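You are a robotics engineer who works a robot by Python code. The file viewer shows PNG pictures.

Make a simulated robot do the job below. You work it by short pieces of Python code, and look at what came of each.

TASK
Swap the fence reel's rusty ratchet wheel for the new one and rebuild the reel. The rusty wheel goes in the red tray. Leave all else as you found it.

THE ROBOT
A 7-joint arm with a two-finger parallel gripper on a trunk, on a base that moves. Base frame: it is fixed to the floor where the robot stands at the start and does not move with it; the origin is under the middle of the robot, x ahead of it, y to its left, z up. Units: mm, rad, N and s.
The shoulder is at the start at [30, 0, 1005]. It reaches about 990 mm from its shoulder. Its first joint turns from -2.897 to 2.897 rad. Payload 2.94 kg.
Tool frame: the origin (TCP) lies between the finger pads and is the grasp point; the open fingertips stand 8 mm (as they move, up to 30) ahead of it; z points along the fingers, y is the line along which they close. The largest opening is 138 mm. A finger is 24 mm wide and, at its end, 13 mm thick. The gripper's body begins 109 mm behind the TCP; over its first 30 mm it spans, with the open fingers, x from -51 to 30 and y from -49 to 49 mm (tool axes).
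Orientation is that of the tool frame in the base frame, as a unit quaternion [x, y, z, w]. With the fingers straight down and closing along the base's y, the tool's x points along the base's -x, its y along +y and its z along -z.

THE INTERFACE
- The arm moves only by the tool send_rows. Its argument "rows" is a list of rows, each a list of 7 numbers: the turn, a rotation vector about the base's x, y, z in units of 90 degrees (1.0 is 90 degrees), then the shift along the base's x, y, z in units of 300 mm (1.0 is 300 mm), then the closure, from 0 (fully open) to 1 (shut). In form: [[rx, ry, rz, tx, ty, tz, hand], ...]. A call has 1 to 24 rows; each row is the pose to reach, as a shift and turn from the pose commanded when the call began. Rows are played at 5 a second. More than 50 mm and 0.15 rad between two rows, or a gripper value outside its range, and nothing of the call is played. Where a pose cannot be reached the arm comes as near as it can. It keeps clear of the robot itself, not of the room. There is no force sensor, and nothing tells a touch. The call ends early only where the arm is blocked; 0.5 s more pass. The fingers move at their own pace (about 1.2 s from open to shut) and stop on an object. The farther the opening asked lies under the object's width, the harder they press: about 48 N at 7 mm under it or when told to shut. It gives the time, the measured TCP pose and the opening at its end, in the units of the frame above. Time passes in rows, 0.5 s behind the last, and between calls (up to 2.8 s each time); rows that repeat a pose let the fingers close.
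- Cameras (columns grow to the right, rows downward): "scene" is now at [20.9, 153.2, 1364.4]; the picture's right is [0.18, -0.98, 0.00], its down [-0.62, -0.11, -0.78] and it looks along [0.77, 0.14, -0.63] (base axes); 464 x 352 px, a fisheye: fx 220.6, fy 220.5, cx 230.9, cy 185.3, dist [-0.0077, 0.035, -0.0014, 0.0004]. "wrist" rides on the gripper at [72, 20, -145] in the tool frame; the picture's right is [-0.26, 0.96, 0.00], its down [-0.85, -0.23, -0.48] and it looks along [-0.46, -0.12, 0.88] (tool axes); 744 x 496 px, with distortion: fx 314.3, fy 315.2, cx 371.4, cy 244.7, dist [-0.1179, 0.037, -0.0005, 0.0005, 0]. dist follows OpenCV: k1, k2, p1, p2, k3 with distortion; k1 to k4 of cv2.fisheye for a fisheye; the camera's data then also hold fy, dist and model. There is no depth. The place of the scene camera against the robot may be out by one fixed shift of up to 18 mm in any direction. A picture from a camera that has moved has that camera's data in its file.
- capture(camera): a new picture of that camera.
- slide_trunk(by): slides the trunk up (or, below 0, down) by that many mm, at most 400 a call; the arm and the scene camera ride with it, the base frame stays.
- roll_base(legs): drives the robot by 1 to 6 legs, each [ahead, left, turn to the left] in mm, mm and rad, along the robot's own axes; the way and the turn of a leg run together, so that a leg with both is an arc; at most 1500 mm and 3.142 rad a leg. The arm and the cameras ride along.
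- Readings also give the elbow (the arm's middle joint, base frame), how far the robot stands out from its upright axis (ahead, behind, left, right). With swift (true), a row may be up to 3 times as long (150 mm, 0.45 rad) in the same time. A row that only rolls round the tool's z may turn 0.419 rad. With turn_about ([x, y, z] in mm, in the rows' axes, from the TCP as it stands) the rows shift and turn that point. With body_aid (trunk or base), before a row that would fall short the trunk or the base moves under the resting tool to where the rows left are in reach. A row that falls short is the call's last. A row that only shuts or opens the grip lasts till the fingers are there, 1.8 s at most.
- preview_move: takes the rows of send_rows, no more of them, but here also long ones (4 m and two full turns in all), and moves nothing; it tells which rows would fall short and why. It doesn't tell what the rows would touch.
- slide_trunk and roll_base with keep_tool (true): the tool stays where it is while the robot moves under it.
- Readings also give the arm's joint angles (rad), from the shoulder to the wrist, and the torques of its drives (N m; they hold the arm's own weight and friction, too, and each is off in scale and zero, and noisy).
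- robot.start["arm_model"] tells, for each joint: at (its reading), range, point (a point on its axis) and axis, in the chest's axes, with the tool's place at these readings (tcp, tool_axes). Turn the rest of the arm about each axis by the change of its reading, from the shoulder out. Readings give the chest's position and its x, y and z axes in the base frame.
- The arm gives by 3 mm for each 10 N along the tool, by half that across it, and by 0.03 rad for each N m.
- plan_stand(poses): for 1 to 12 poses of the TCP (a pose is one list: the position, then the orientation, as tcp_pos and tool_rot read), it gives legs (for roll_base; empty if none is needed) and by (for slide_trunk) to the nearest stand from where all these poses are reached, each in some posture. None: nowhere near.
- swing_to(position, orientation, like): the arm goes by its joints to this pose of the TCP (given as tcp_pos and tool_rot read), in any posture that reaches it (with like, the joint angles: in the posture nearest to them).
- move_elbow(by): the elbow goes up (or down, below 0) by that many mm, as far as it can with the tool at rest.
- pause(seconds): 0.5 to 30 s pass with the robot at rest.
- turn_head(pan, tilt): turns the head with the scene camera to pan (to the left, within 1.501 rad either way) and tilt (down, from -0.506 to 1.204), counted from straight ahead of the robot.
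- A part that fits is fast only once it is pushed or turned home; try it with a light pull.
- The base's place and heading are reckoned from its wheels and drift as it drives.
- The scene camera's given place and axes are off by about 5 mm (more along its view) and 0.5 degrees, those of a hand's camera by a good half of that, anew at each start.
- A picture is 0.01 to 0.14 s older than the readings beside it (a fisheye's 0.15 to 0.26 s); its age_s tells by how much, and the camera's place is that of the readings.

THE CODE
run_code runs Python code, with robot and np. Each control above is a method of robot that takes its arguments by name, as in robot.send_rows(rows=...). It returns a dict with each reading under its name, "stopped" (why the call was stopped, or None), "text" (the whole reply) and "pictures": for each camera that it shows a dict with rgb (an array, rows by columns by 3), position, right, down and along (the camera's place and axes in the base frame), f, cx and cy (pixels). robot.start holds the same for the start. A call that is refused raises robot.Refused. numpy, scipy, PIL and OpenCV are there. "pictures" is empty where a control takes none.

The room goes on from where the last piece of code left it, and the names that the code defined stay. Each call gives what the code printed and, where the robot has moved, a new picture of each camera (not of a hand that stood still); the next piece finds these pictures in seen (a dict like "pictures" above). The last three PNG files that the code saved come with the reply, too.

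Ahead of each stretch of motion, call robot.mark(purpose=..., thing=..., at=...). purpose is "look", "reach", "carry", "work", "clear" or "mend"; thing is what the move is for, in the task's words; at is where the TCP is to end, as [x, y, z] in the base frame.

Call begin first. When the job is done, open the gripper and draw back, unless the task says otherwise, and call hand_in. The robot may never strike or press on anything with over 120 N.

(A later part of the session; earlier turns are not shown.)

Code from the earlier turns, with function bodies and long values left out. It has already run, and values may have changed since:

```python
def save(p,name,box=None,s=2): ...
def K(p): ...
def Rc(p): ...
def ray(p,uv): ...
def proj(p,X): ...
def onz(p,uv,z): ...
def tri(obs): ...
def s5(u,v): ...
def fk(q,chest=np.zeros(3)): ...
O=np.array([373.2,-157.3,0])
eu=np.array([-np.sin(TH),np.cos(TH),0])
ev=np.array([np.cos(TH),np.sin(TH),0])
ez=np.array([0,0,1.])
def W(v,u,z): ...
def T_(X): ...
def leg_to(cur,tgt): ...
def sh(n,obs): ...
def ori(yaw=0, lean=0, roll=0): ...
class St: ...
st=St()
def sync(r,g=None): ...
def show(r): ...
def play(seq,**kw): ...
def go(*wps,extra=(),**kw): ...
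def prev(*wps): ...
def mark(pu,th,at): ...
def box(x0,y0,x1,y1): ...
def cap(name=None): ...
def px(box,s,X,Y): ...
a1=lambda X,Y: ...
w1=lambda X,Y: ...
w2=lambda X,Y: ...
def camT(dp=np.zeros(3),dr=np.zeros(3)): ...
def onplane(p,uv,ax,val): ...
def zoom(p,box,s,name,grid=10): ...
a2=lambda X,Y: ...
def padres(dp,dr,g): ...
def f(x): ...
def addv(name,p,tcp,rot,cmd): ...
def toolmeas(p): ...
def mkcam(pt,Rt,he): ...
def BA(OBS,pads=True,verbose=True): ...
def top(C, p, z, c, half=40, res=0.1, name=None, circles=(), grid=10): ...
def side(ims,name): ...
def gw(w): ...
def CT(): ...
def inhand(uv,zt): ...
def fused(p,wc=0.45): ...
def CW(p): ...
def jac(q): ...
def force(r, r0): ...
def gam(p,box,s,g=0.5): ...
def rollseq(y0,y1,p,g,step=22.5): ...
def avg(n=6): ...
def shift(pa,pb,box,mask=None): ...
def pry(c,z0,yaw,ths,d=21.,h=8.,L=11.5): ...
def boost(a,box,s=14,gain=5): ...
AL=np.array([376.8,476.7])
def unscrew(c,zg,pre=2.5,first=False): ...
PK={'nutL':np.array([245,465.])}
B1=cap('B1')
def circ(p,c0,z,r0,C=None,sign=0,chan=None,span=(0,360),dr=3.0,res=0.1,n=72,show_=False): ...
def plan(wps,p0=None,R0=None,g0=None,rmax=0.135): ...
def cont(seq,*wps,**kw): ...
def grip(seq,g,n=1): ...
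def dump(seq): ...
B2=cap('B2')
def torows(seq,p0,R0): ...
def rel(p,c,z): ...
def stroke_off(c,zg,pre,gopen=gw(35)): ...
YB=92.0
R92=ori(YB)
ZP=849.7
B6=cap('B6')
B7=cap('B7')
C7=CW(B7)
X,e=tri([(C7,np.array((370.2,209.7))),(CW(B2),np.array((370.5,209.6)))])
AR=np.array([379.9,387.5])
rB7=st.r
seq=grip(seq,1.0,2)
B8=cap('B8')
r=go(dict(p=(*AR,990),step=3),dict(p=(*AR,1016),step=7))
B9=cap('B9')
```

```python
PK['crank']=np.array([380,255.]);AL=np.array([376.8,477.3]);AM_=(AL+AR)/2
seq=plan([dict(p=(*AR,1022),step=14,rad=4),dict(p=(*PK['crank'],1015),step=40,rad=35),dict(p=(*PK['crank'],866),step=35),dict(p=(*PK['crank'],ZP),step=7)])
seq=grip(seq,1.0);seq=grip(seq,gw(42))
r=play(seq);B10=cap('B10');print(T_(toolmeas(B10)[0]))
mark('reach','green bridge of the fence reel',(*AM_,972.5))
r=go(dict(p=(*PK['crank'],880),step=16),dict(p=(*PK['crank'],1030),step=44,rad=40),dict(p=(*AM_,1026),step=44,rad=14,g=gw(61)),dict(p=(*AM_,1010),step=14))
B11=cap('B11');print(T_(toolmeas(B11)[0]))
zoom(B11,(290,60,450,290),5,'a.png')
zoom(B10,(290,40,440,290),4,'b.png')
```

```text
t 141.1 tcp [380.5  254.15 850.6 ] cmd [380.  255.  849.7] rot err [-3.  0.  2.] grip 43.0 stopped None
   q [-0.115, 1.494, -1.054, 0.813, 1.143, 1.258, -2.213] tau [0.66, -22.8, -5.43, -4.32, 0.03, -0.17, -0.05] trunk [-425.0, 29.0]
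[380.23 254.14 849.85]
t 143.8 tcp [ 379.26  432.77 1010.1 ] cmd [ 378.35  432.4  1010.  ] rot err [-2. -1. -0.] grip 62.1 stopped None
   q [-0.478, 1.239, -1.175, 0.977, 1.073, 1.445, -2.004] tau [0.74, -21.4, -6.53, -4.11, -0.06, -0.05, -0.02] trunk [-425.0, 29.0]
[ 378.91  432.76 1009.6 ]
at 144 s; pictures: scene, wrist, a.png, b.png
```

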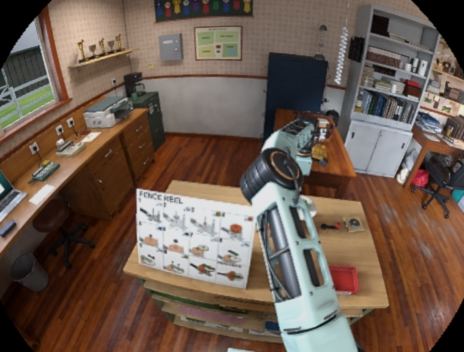

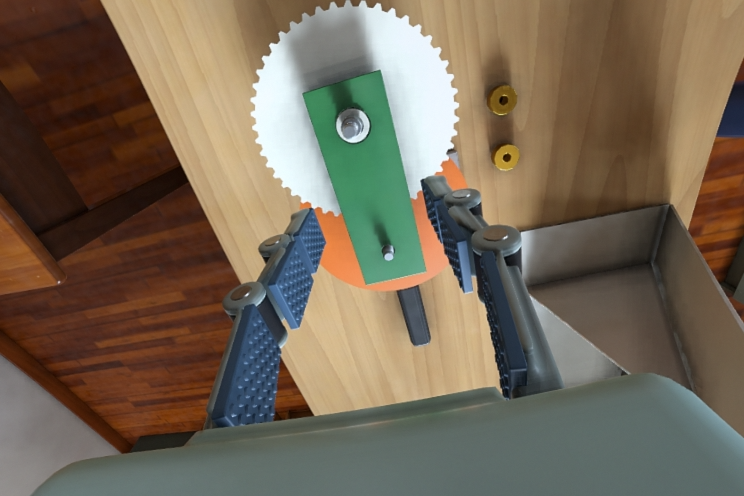

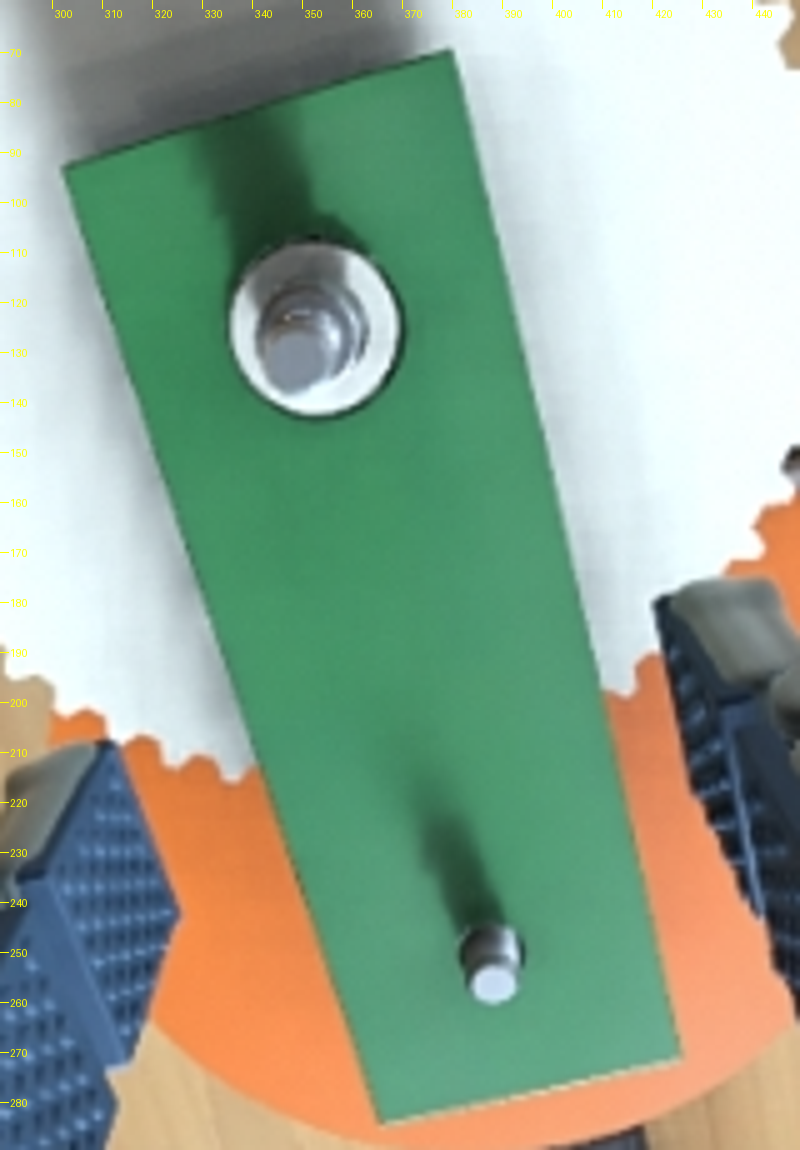

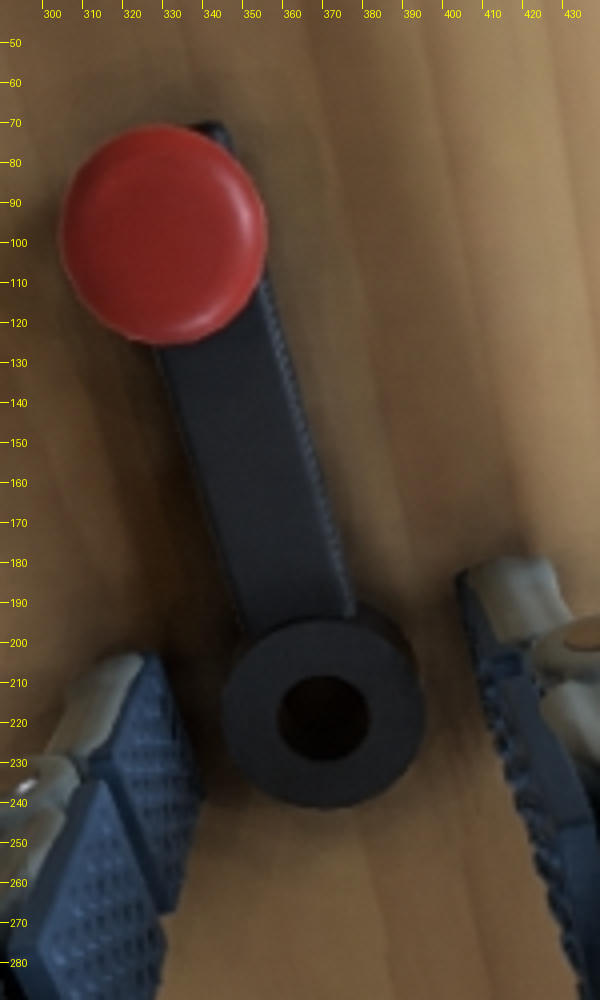

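```python
C11=CW(B11)
b=lambda X,Y: px((290,60),5,X,Y)
cs=T_(onz(C11,[b(62,168),b(453,50),b(685,1057),b(382,1126)],950.7));print(cs,cs.mean(0))
d=(cs[2]+cs[3]-cs[0]-cs[1])/2;print(np.degrees(np.arctan2(d[1],d[0])),np.linalg.norm(d),np.linalg.norm(cs[0]-cs[1]),np.linalg.norm(cs[2]-cs[3]))
X,e=tri([(C11,np.array(b(494,985))),(CW(B2),np.array((232.3,181.7))),(C7,np.array((400.2,304.2)))]);print('pinL',T_(X),e)
print('pinL',circ(B11,AL,959.5,3.2,dr=1.0),'pinR',circ(B11,AR,979.3,3.2,dr=1.0),'hub',circ(B11,AR,952.5,10,dr=1.2,chan=[1,0.3,1]))
zoom(B2,(185,125,235,215),12,'a.png')
```

```text
[[403.86 362.75 950.7 ]
 [356.67 361.19 950.7 ]
 [351.43 501.44 950.7 ]
 [399.09 503.35 950.7 ]] [377.76 432.18 950.7 ]
92.04057349541469 140.51250796268468 47.21512658485157 47.701629348043525
pinL [376.63 477.33 959.64] [array([-0.2,  0.3]), array([ 0.5, -0.3]), array([0.5, 0.1])]
pinL (array([376.41, 477.2 ]), np.float64(3.0123963648996694), np.float64(0.0953987528329383)) pinR (array([380.18, 387.03]), np.float64(3.226086446581162), np.float64(0.13505143031667033)) hub (array([379.52, 387.39]), np.float64(9.957289942702124), np.float64(0.05003187515326246))
at 144 s; pictures: a.png
```

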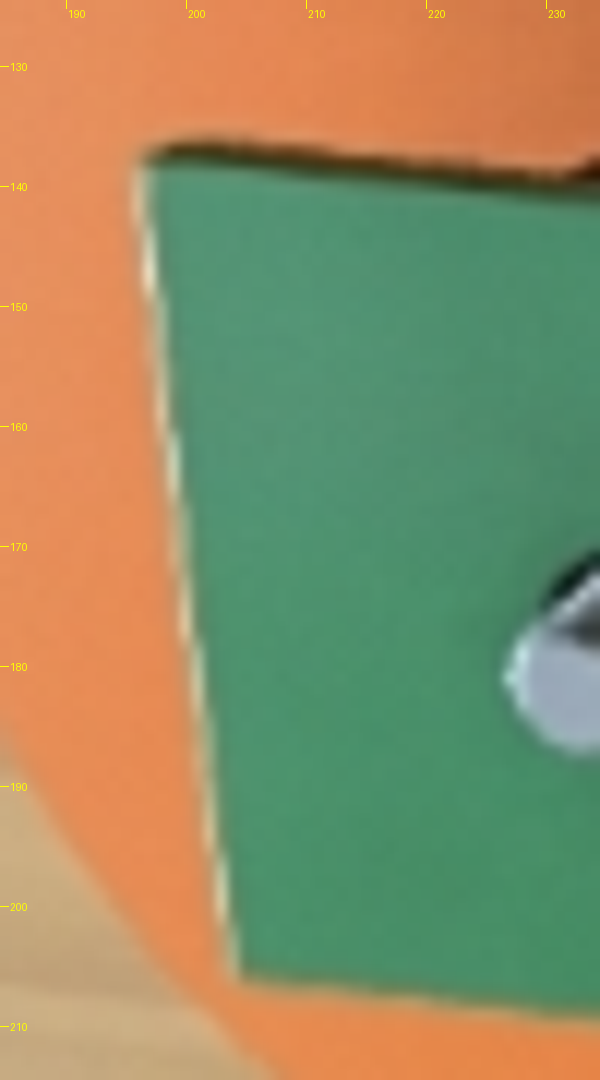

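```python
AL=np.array([376.6,477.3]);AR=np.array([379.8,387.4]);AM_=np.array([378.0,432.3])
r0=st.r
seq=plan([dict(p=(*AM_,972.5),step=11)]);seq=grip(seq,1.0,2)
r=play(seq);B12=cap('B12');print(force(r,r0))
PK['bridge']=np.array([310,245.])
mark('carry','green bridge of the fence reel',(*PK['bridge'],ZP-1))
r=go(dict(p=(*AM_,984),step=3),dict(p=(*AM_,1016),step=9))
B13=cap('B13');print(force(r,r0))
side([zoom(B12,(270,40,470,340),4,None),zoom(B13,(270,40,470,340),4,None)],'a.png')
```

```text
t 145.9 tcp [378.03 432.81 974.3 ] cmd [378.  432.3 972.5] rot err [ 1. -4.  2.] grip 47.9 stopped None
   q [-0.482, 1.274, -1.133, 1.011, 1.082, 1.377, -2.019] tau [0.5, -21.19, -6.89, -4.19, -0.12, -0.09, 0.08] trunk [-425.0, 29.0]
[-0.08  0.02  0.06]
t 148.1 tcp [ 377.77  433.58 1015.8 ] cmd [ 378.   432.3 1016. ] rot err [ 1. -4.  2.] grip 47.9 stopped None
   q [-0.478, 1.227, -1.175, 0.981, 1.066, 1.452, -2.005] tau [1.22, -21.38, -7.15, -4.63, -0.12, -0.08, 0.11] trunk [-425.0, 29.0]
[-0.26  0.53 -0.44]
at 148 s; pictures: scene, wrist, a.png
```

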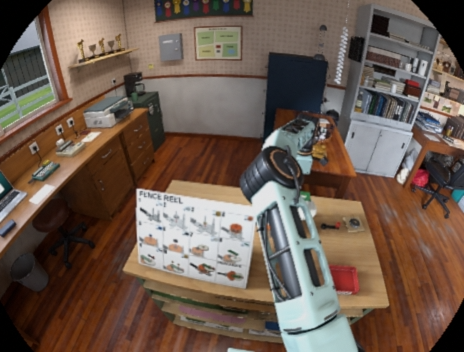

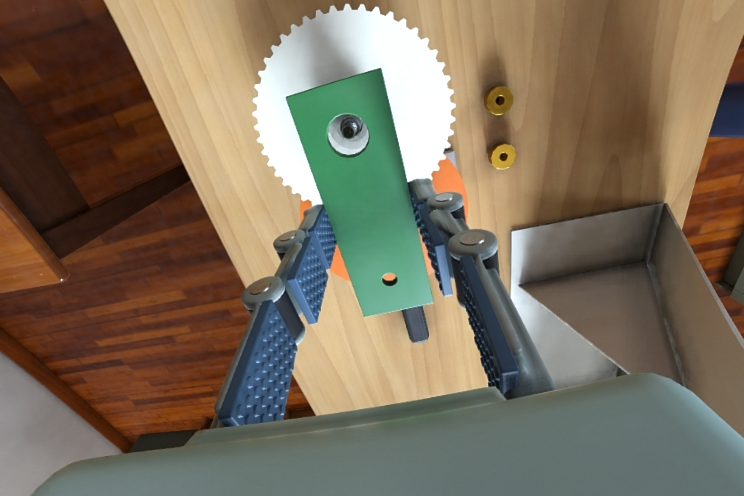

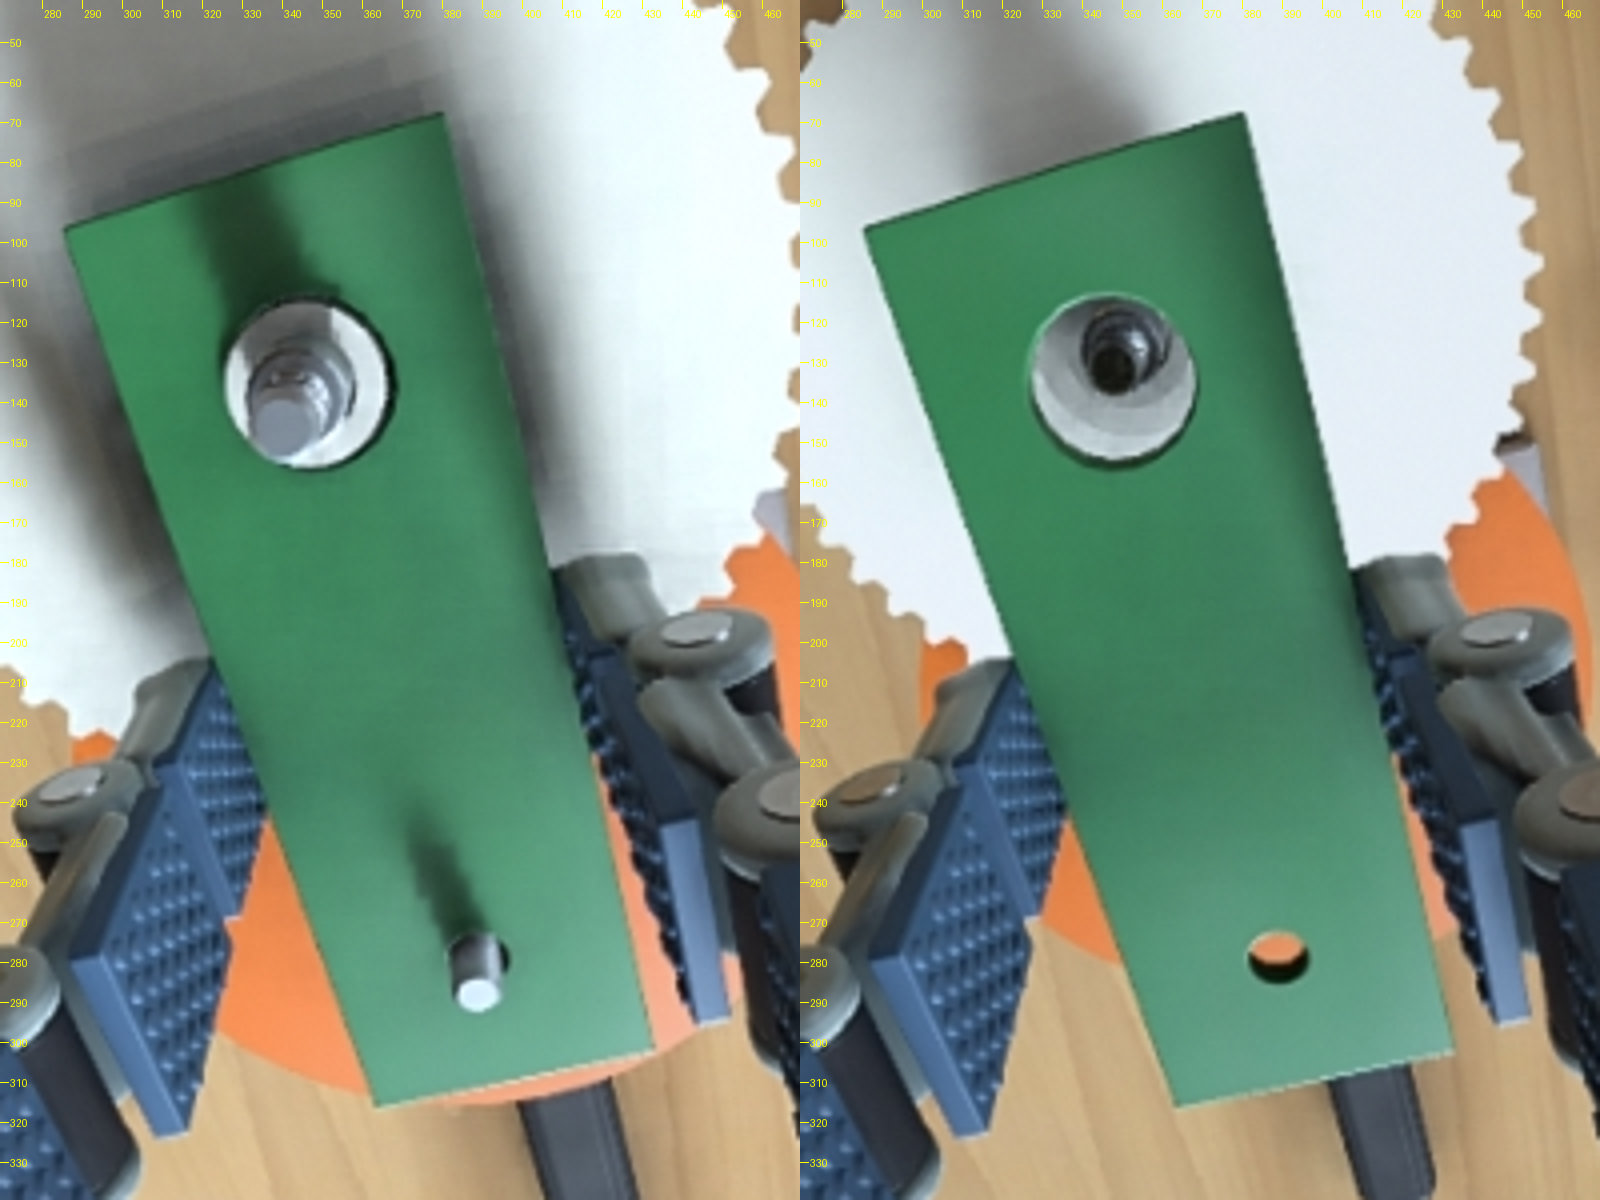

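```python
seq=plan([dict(p=(*AM_,1021),step=12,rad=4),dict(p=(*PK['bridge'],1010),step=42,rad=30),dict(p=(*PK['bridge'],866),step=35),dict(p=(*PK['bridge'],849.0),step=7)])
seq=grip(seq,1.0);seq=grip(seq,gw(59))
r=play(seq);B14=cap('B14');print(T_(toolmeas(B14)[0]))
mark('reach','big white gear of the fence reel',(*AR,964))
r=go(dict(p=(*PK['bridge'],875),step=16),dict(p=(*PK['bridge'],1030),step=44,rad=45),dict(p=(*AR,1026),step=44,rad=12,g=gw(44)),dict(p=(*AR,1012),step=14))
B15=cap('B15');print(T_(toolmeas(B15)[0]))
zoom(B15,(320,150,450,340),6,'a.png')
zoom(B14,(270,40,470,340),4,'b.png')
```

```text
t 151.4 tcp [309.39 245.32 849.9 ] cmd [310. 245. 849.] rot err [ 2.  1. -0.] grip 59.5 stopped None
   q [-0.253, 1.381, -1.042, 1.258, 1.201, 1.147, -2.477] tau [1.03, -20.09, -7.61, -3.31, -0.09, -0.19, 0.07] trunk [-425.0, 29.0]
[309.66 244.88 849.92]
t 154.2 tcp [ 380.46  388.05 1012.6 ] cmd [ 379.8  387.4 1012. ] rot err [-4.  5. -3.] grip 44.9 stopped None
   q [-0.405, 1.246, -1.182, 0.962, 1.077, 1.459, -2.065] tau [0.68, -21.68, -7.03, -4.41, -0.15, -0.19, -0.01] trunk [-425.0, 29.0]
[ 379.61  388.54 1012.46]
at 154 s; pictures: scene, wrist, a.png, b.png
```

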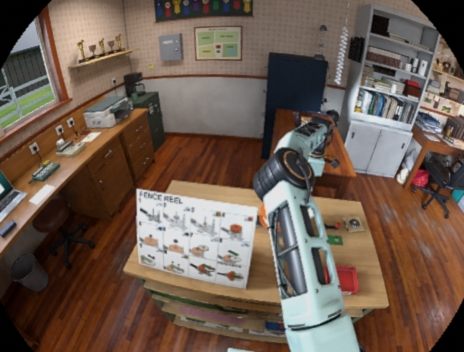

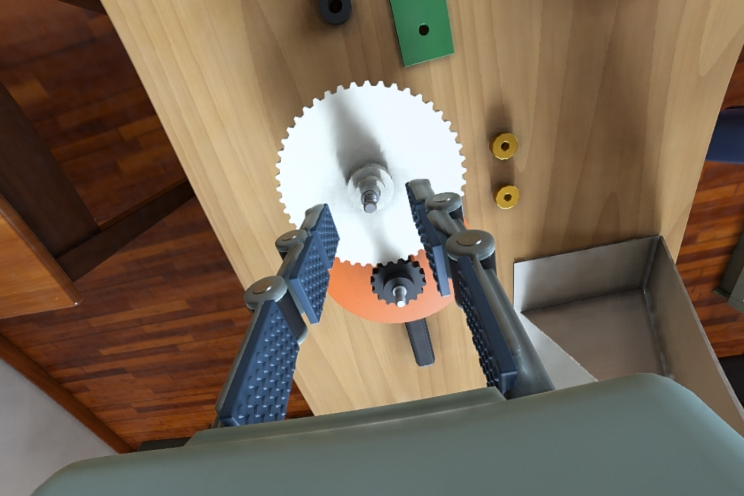

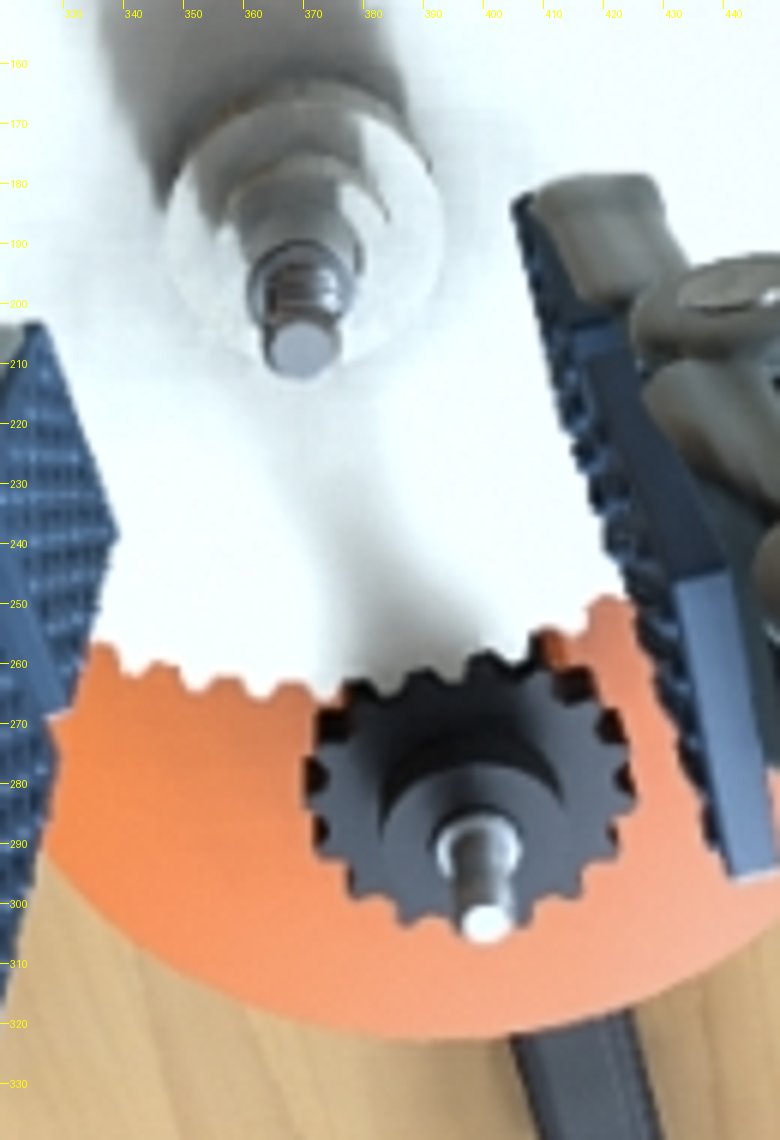

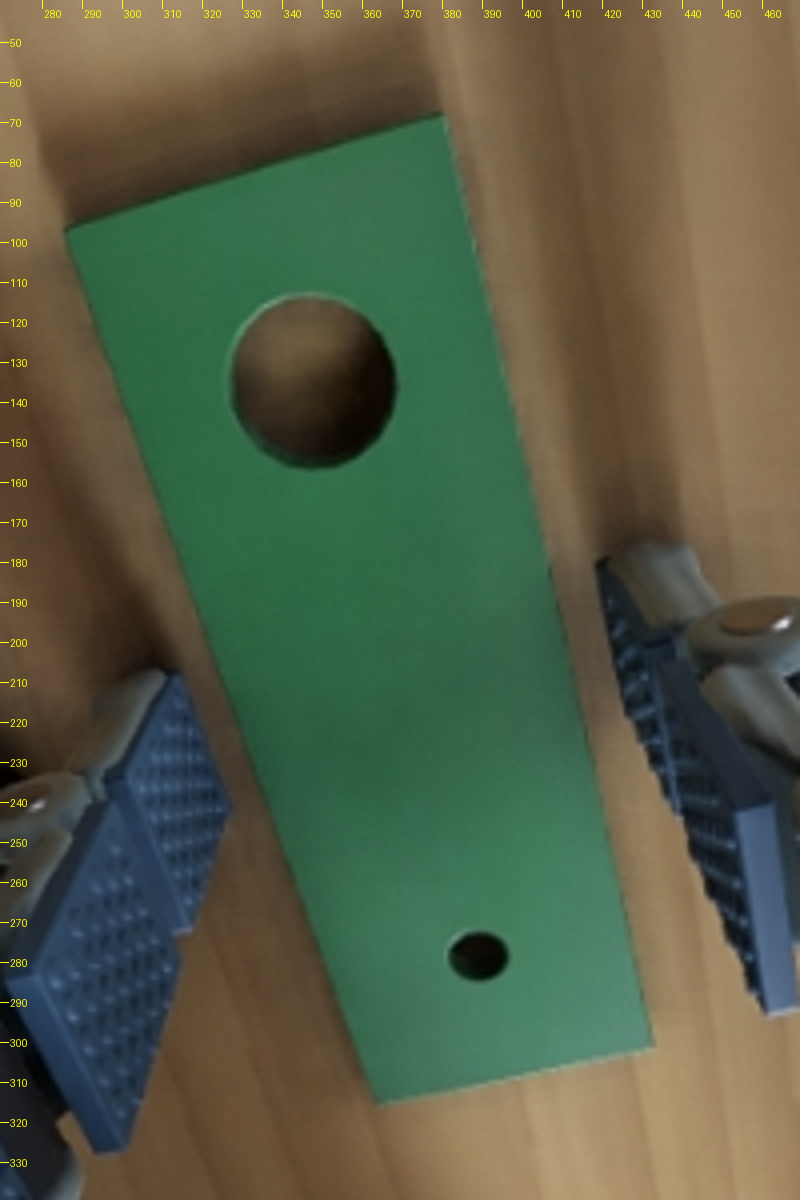

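```python
C15=CW(B15)
print('pinR',circ(B15,AR,979.3,3.2,dr=1.0,chan=[-1,-1,-1]),'pinL',circ(B15,AL,959.6,3.1,dr=1.0))
print('hub',circ(B15,AR,944.7,16.5,dr=1.5),'pinion hub',circ(B15,AL,944,13,dr=1.5,span=[(180,360)]))
side([top(C15,B15,933,(378,440),(45,70),0.1,circles=[(*AR,69),(*AL,24)])],'a.png')
side([top(C15,B15,944.7,AR,25,0.08,circles=[(*AR,16.5)]),top(C15,B15,944,AL,25,0.08,circles=[(*AL,13)])],'b.png')
zoom(B1,(0,0,300,330),3,'c.png')
```

```text
pinR (array([379.95, 386.49]), np.float64(4.0048240411204095), np.float64(0.16009357958211856)) pinL (array([376.69, 477.82]), np.float64(3.0733562958526863), np.float64(0.08556705230381856))
hub (array([379.7 , 387.44]), np.float64(15.927489870246395), np.float64(0.10124208452658578)) pinion hub (array([376.67, 475.73]), np.float64(12.443924497053509), np.float64(0.1079229561116577))
at 154 s; pictures: a.png, b.png, c.png
```

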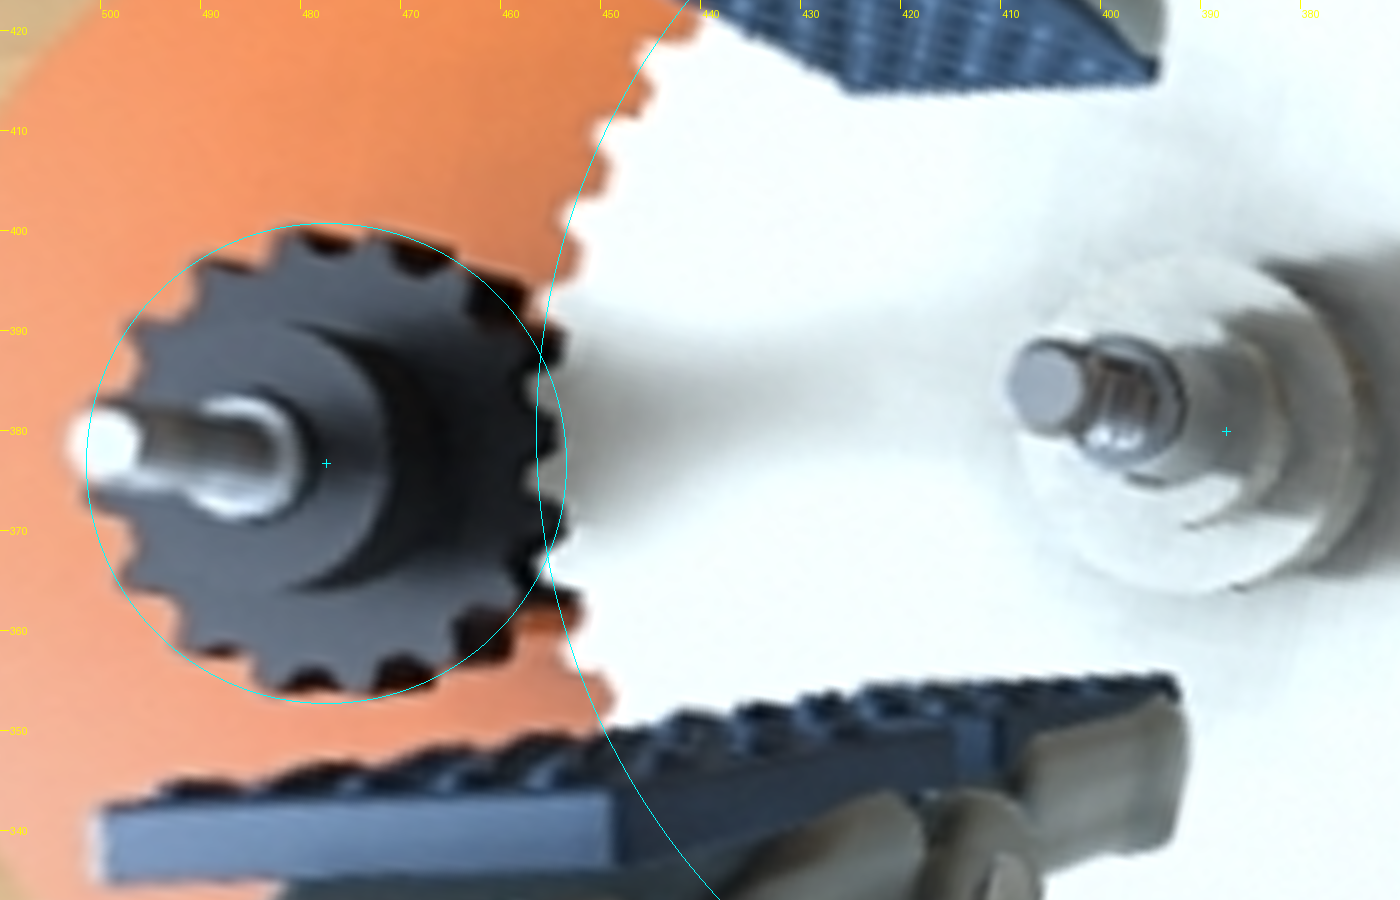

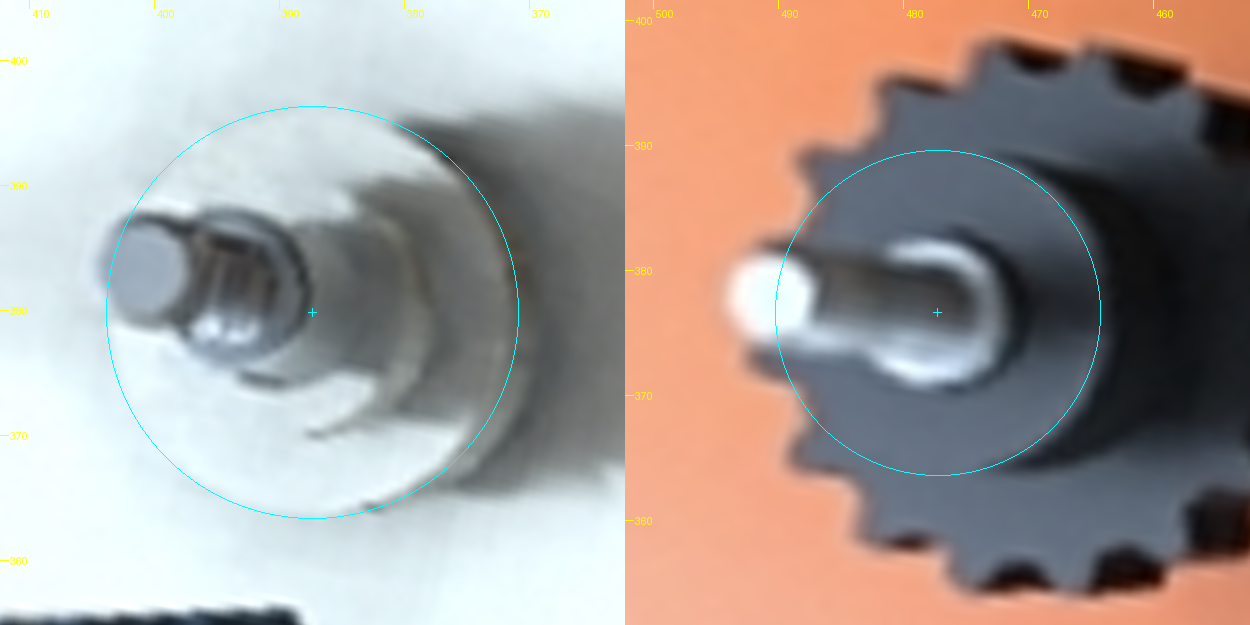

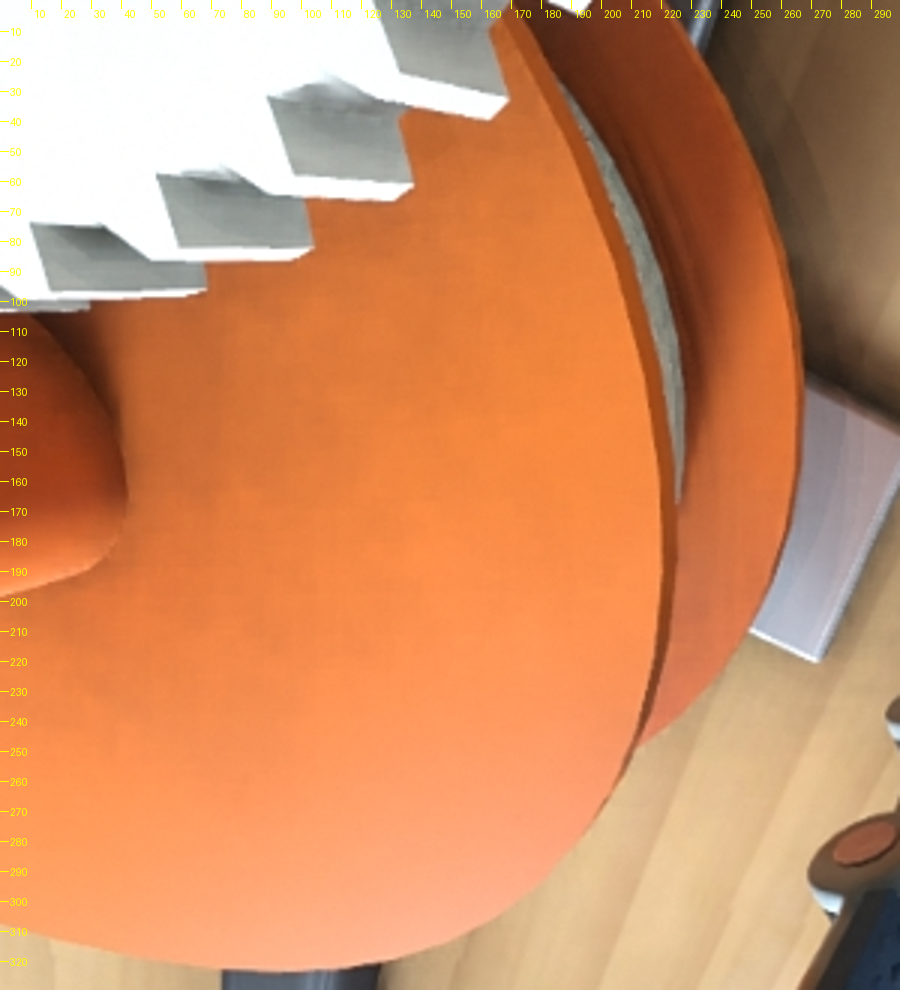

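```python
CB1=CW(B1)
def oncyl(C,uv,c,rad):
    d=ray(C,uv);o=T_(C['position']);d=np.array([d@ev,d@eu,d[2]]);q=o[:2]-c
    a=d[:2]@d[:2];b_=2*q@d[:2];cc=q@q-rad*rad;disc=b_*b_-4*a*cc
    return o+d*(-b_-np.sqrt(max(disc,0)))/(2*a)
print([oncyl(CB1,uv,AR,68.8) for uv in [(98,58.5),(137,61),(133,24),(170,33),(58,82),(102,82)]])
print([oncyl(CB1,uv,AL,75.3) for uv in [(218,150),(224,150),(264,120),(267,120)]])
r0=st.r
seq=plan([dict(p=(*AR,964.2),step=12)]);seq=grip(seq,1.0,2)
r=play(seq);B16=cap('B16');print(force(r,r0))
PK['gear']=np.array([243,100.])
mark('carry','big white gear of the fence reel',(*PK['gear'],861))
r=go(dict(p=(*AR,978),step=4),dict(p=(*AR,1028),step=9))
B17=cap('B17');print(force(r,r0))
side([zoom(B16,(230,50,510,350),3,None),zoom(B17,(230,50,510,350),3,None)],'a.png')
prev(dict(p=(370,290,1030),step=40,rad=20),dict(p=(*PK['gear'],1000),step=42,rad=50),dict(p=(*PK['gear'],880),step=35),dict(p=(*PK['gear'],861),step=7))
```

```text
[array([322.28, 425.15, 932.71]), array([322.19, 425.02, 923.22]), array([317.77, 417.17, 933.14]), array([317.81, 417.25, 922.93]), array([327.68, 432.32, 932.93]), array([327.66, 432.29, 923.38])]
[array([309.4 , 443.32, 899.81]), array([309.02, 444.08, 895.81]), array([310.7 , 440.87, 854.59]), array([310.46, 441.3 , 850.5 ])]
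t 156.5 tcp [379.63 388.08 963.6 ] cmd [379.8 387.4 964.2] rot err [-4.  5. -2.] grip 31.9 stopped None
   q [-0.405, 1.295, -1.131, 0.993, 1.089, 1.374, -2.079] tau [0.79, -21.21, -7.03, -4.25, -0.09, -0.07, 0.05] trunk [-425.0, 29.0]
[0.3  0.   0.54]
t 159.2 tcp [ 381.77  388.12 1027.8 ] cmd [ 379.8  387.4 1028. ] rot err [-3.  3. -2.] grip 31.9 stopped None
   q [-0.396, 1.222, -1.171, 0.944, 1.052, 1.475, -2.053] tau [1.01, -22.2, -7.1, -5.38, -0.17, -0.1, 0.06] trunk [-425.0, 29.0]
[-0.02  0.01 -1.09]
rows 15
every row is in reach
at 159 s; pictures: scene, wrist, a.png
```

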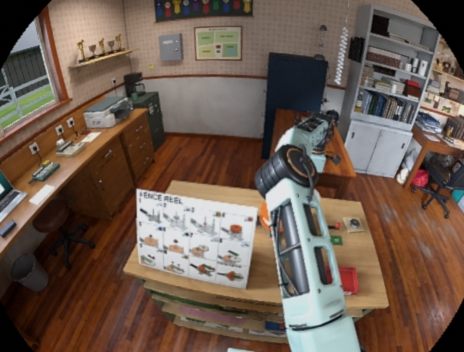

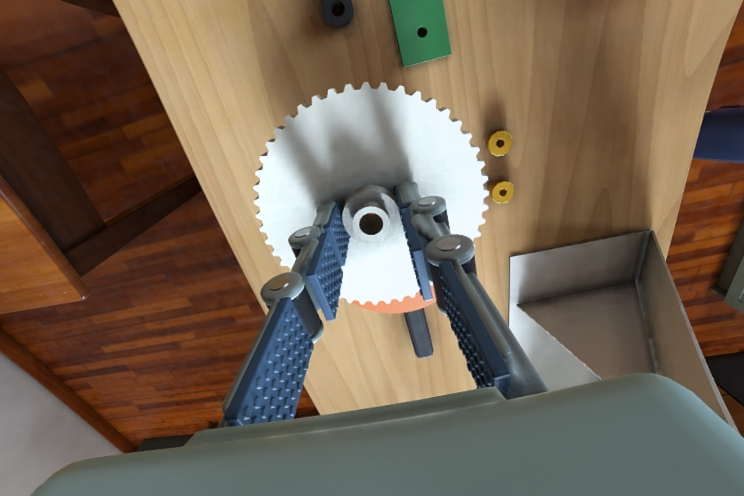

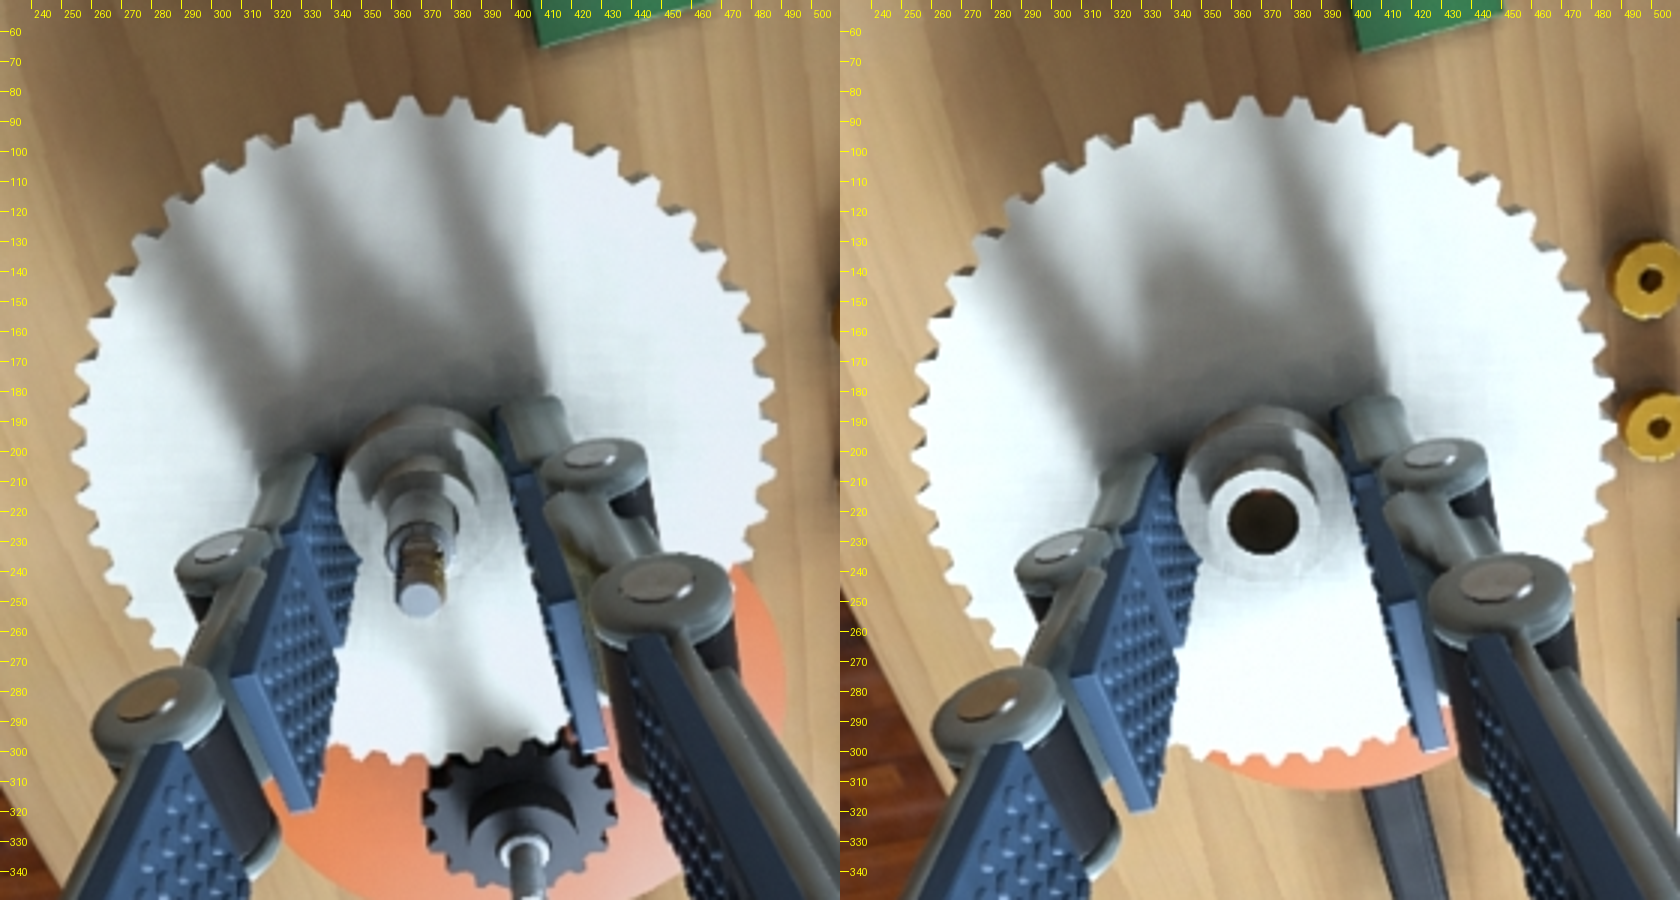

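```python
seq=plan([dict(p=(375,300,1032),step=36,rad=20),dict(p=(*PK['gear'],1000),step=42,rad=50),dict(p=(*PK['gear'],880),step=35),dict(p=(*PK['gear'],862.0),step=7)])
seq=grip(seq,1.0);seq=grip(seq,gw(44))
r=play(seq);B18=cap('B18');print(T_(toolmeas(B18)[0]))
mark('reach','black pinion of the fence reel',(*AL,963))
r=go(dict(p=(*PK['gear'],895),step=16),dict(p=(*PK['gear'],1030),step=44,rad=70),dict(p=(*AL,1030),step=44,rad=20,g=gw(38)),dict(p=(*AL,1000),step=16))
B19=cap('B19');print(T_(toolmeas(B19)[0]))
zoom(B19,(300,130,450,270),7,'a.png')
zoom(B18,(230,50,510,350),3,'b.png')
```

```text
t 162.9 tcp [242.65 100.45 863.  ] cmd [243. 100. 862.] rot err [-4.  5. -2.] grip 45.0 stopped None
   q [-0.007, 1.356, -1.052, 1.292, 1.19, 1.15, -2.747] tau [0.96, -19.72, -7.39, -3.73, -0.12, -0.1, 0.02] trunk [-425.0, 29.0]
[242.4  100.57 862.16]
t 166.8 tcp [ 375.94  478.88 1001.1 ] cmd [ 376.6  477.3 1000. ] rot err [ 4. -2. -3.] grip 39.2 stopped None
   q [-0.543, 1.262, -1.18, 0.974, 1.096, 1.443, -1.937] tau [0.06, -21.31, -7.04, -4.51, -0.14, -0.13, -0.04] trunk [-425.0, 29.0]
[ 376.08  477.81 1000.47]
at 167 s; pictures: scene, wrist, a.png, b.png
```

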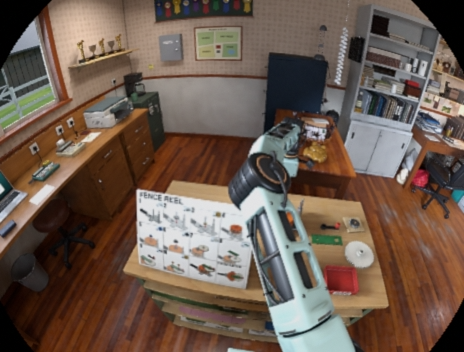

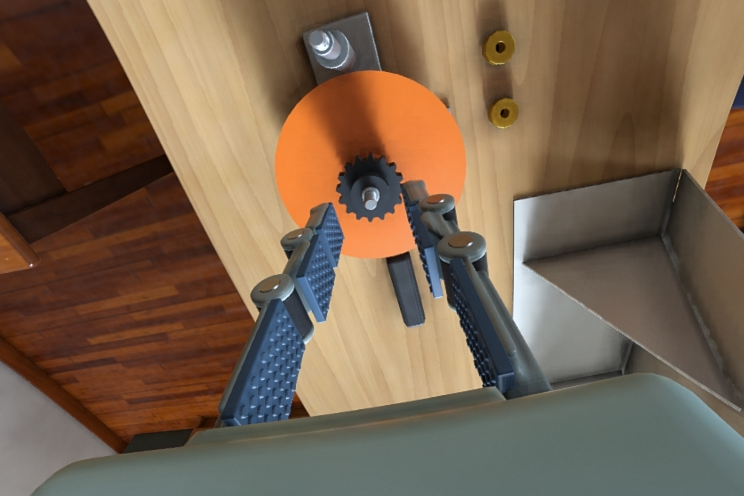

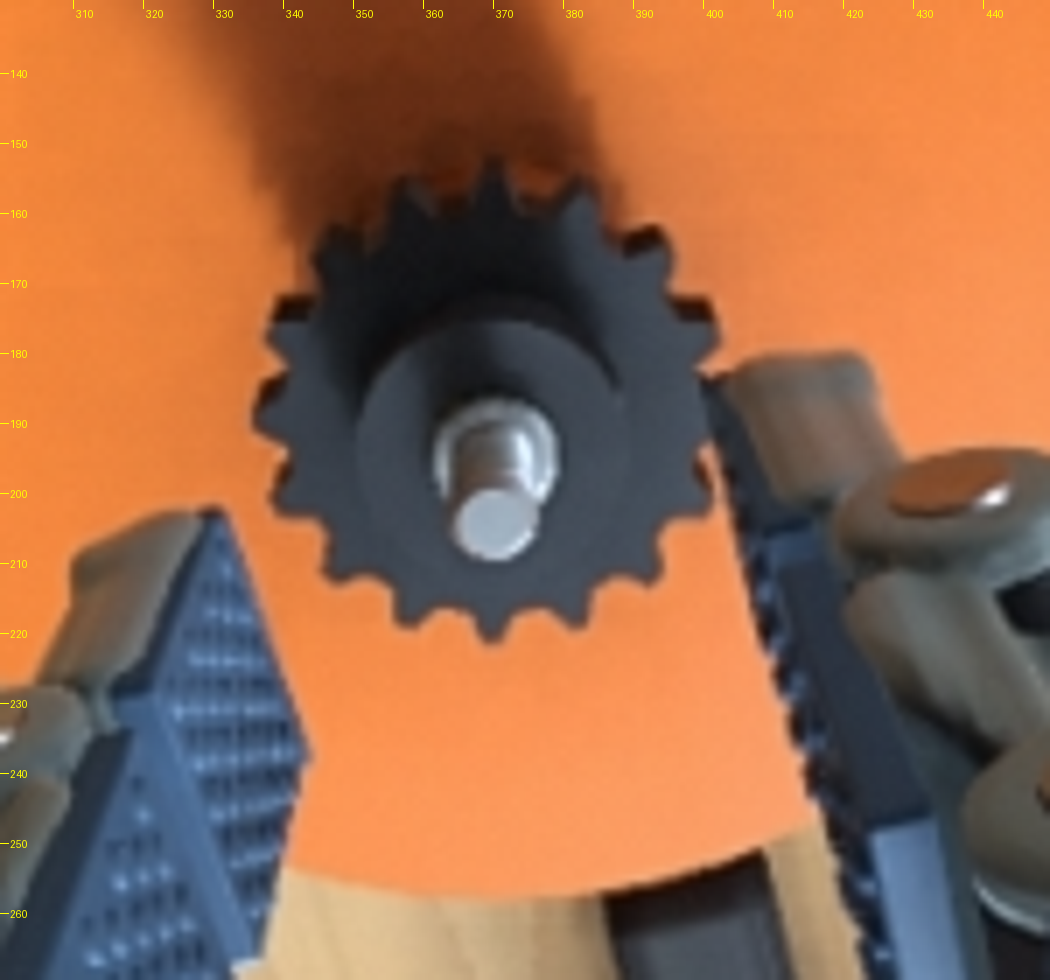

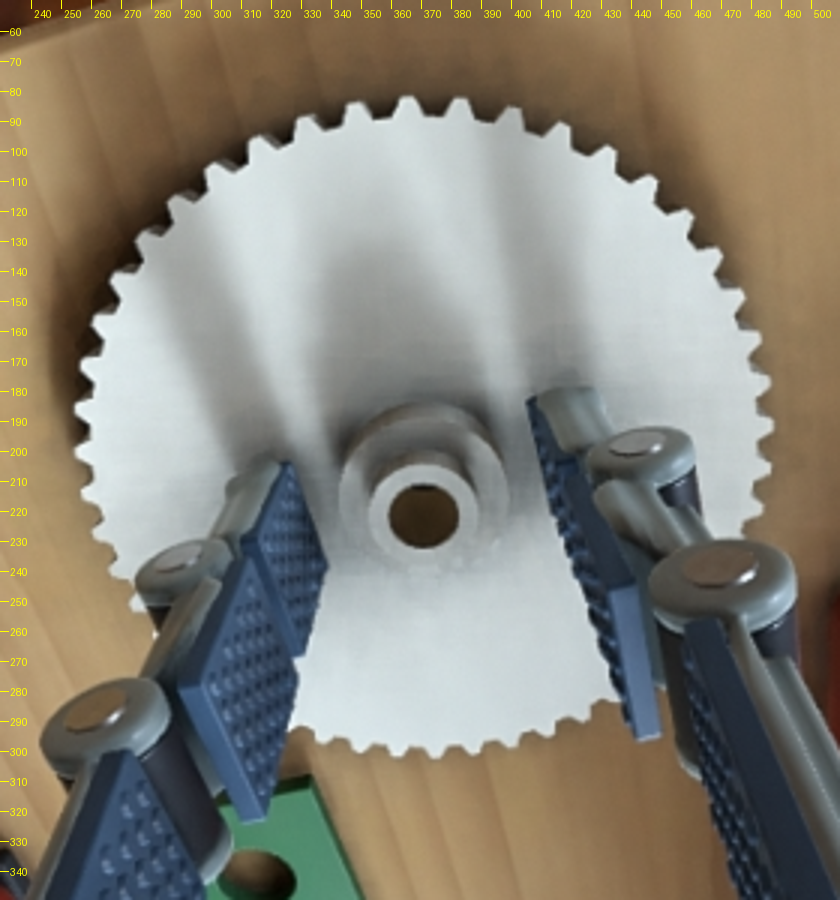

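```python
from scipy.ndimage import map_coordinates
def phase(p,c,z,rad,N,spans,C=None,chan=(1,1,1),sign=1):
    C=C or CW(p);a=p['rgb'].astype(float)@np.array(chan,float)
    th=np.radians(np.concatenate([np.arange(s0,s1,0.25) for s0,s1 in spans]))
    X=O+(c[0]+rad*np.cos(th))[:,None]*ev+(c[1]+rad*np.sin(th))[:,None]*eu+z*ez
    uv=proj(C,X);I=map_coordinates(a,[uv[:,1],uv[:,0]],order=1)*sign
    A=np.c_[np.cos(N*th),np.sin(N*th),np.ones_like(th),np.cos(th),np.sin(th)];k=np.linalg.lstsq(A,I,rcond=None)[0]
    return (np.degrees(np.arctan2(k[1],k[0]))/N)%(360/N),np.hypot(k[0],k[1])
C19=CW(B19)
print('pinL',circ(B19,AL,959.6,3.1,dr=0.8),'hub',circ(B19,AL,942,12.5,dr=1.2),'spool',circ(B19,AL,899.8,75.3,dr=3,span=[(-160,-10),(70,110)]))
print('pinion phase',phase(B19,AL,932.5,22,16,[(25,155)],chan=(1,0,0),sign=-1),phase(B15,AL,932.5,22,16,[(25,155)],chan=(1,0,0),sign=-1))
for N in (47,48,49,50): print(N,phase(B15,AR,933,67.3,N,[(170,370)],chan=(0,0,1)))
r0=st.r
seq=plan([dict(p=(*AL,963.2),step=12)]);seq=grip(seq,1.0,2)
r=play(seq);B20=cap('B20');print(force(r,r0))
PK['pinion']=np.array([240,350.])
mark('carry','black pinion of the fence reel',(*PK['pinion'],861))
r=go(dict(p=(*AL,975),step=4),dict(p=(*AL,1008),step=9))
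B21=cap('B21');print(force(r,r0))
side([zoom(B20,(300,130,450,290),5,None),zoom(B21,(300,130,450,290),5,None)],'a.png')
```

```text
pinL (array([376.55, 478.05]), np.float64(3.406799304925142), np.float64(0.0937288010194568)) hub (array([376.81, 477.67]), np.float64(12.95164859989178), np.float64(0.10103798132659936)) spool (array([376.7 , 477.58]), np.float64(74.86836590448094), np.float64(0.09949448699590135))
pinion phase (np.float64(8.83985629674615), np.float64(80.18538096272286)) (np.float64(8.510180886825552), np.float64(49.71247721440589))
47 (np.float64(5.9412694039175005), np.float64(68.43252868839977))
48 (np.float64(3.9131348370311207), np.float64(78.14422260539052))
49 (np.float64(1.872400058198529), np.float64(29.951793454244488))
50 (np.float64(4.212117345609787), np.float64(9.921038983696471))
t 168.9 tcp [376.35 476.92 963.8 ] cmd [376.6 477.3 963.2] rot err [ 4.  1. -3.] grip 26.1 stopped None
   q [-0.539, 1.3, -1.14, 0.993, 1.105, 1.382, -1.948] tau [0.31, -21.24, -7.64, -4.02, -0.14, -0.09, 0.05] trunk [-425.0, 29.0]
[ 0.25  0.47 -0.22]
t 170.9 tcp [ 376.66  477.91 1008.1 ] cmd [ 376.6  477.3 1008. ] rot err [ 4.  1. -5.] grip 26.1 stopped None
   q [-0.541, 1.255, -1.187, 0.967, 1.094, 1.457, -1.934] tau [1.05, -21.4, -7.07, -4.44, -0.16, -0.07, 0.07] trunk [-425.0, 29.0]
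[ 0.1   0.76 -0.17]
at 171 s; pictures: scene, wrist, a.png
```

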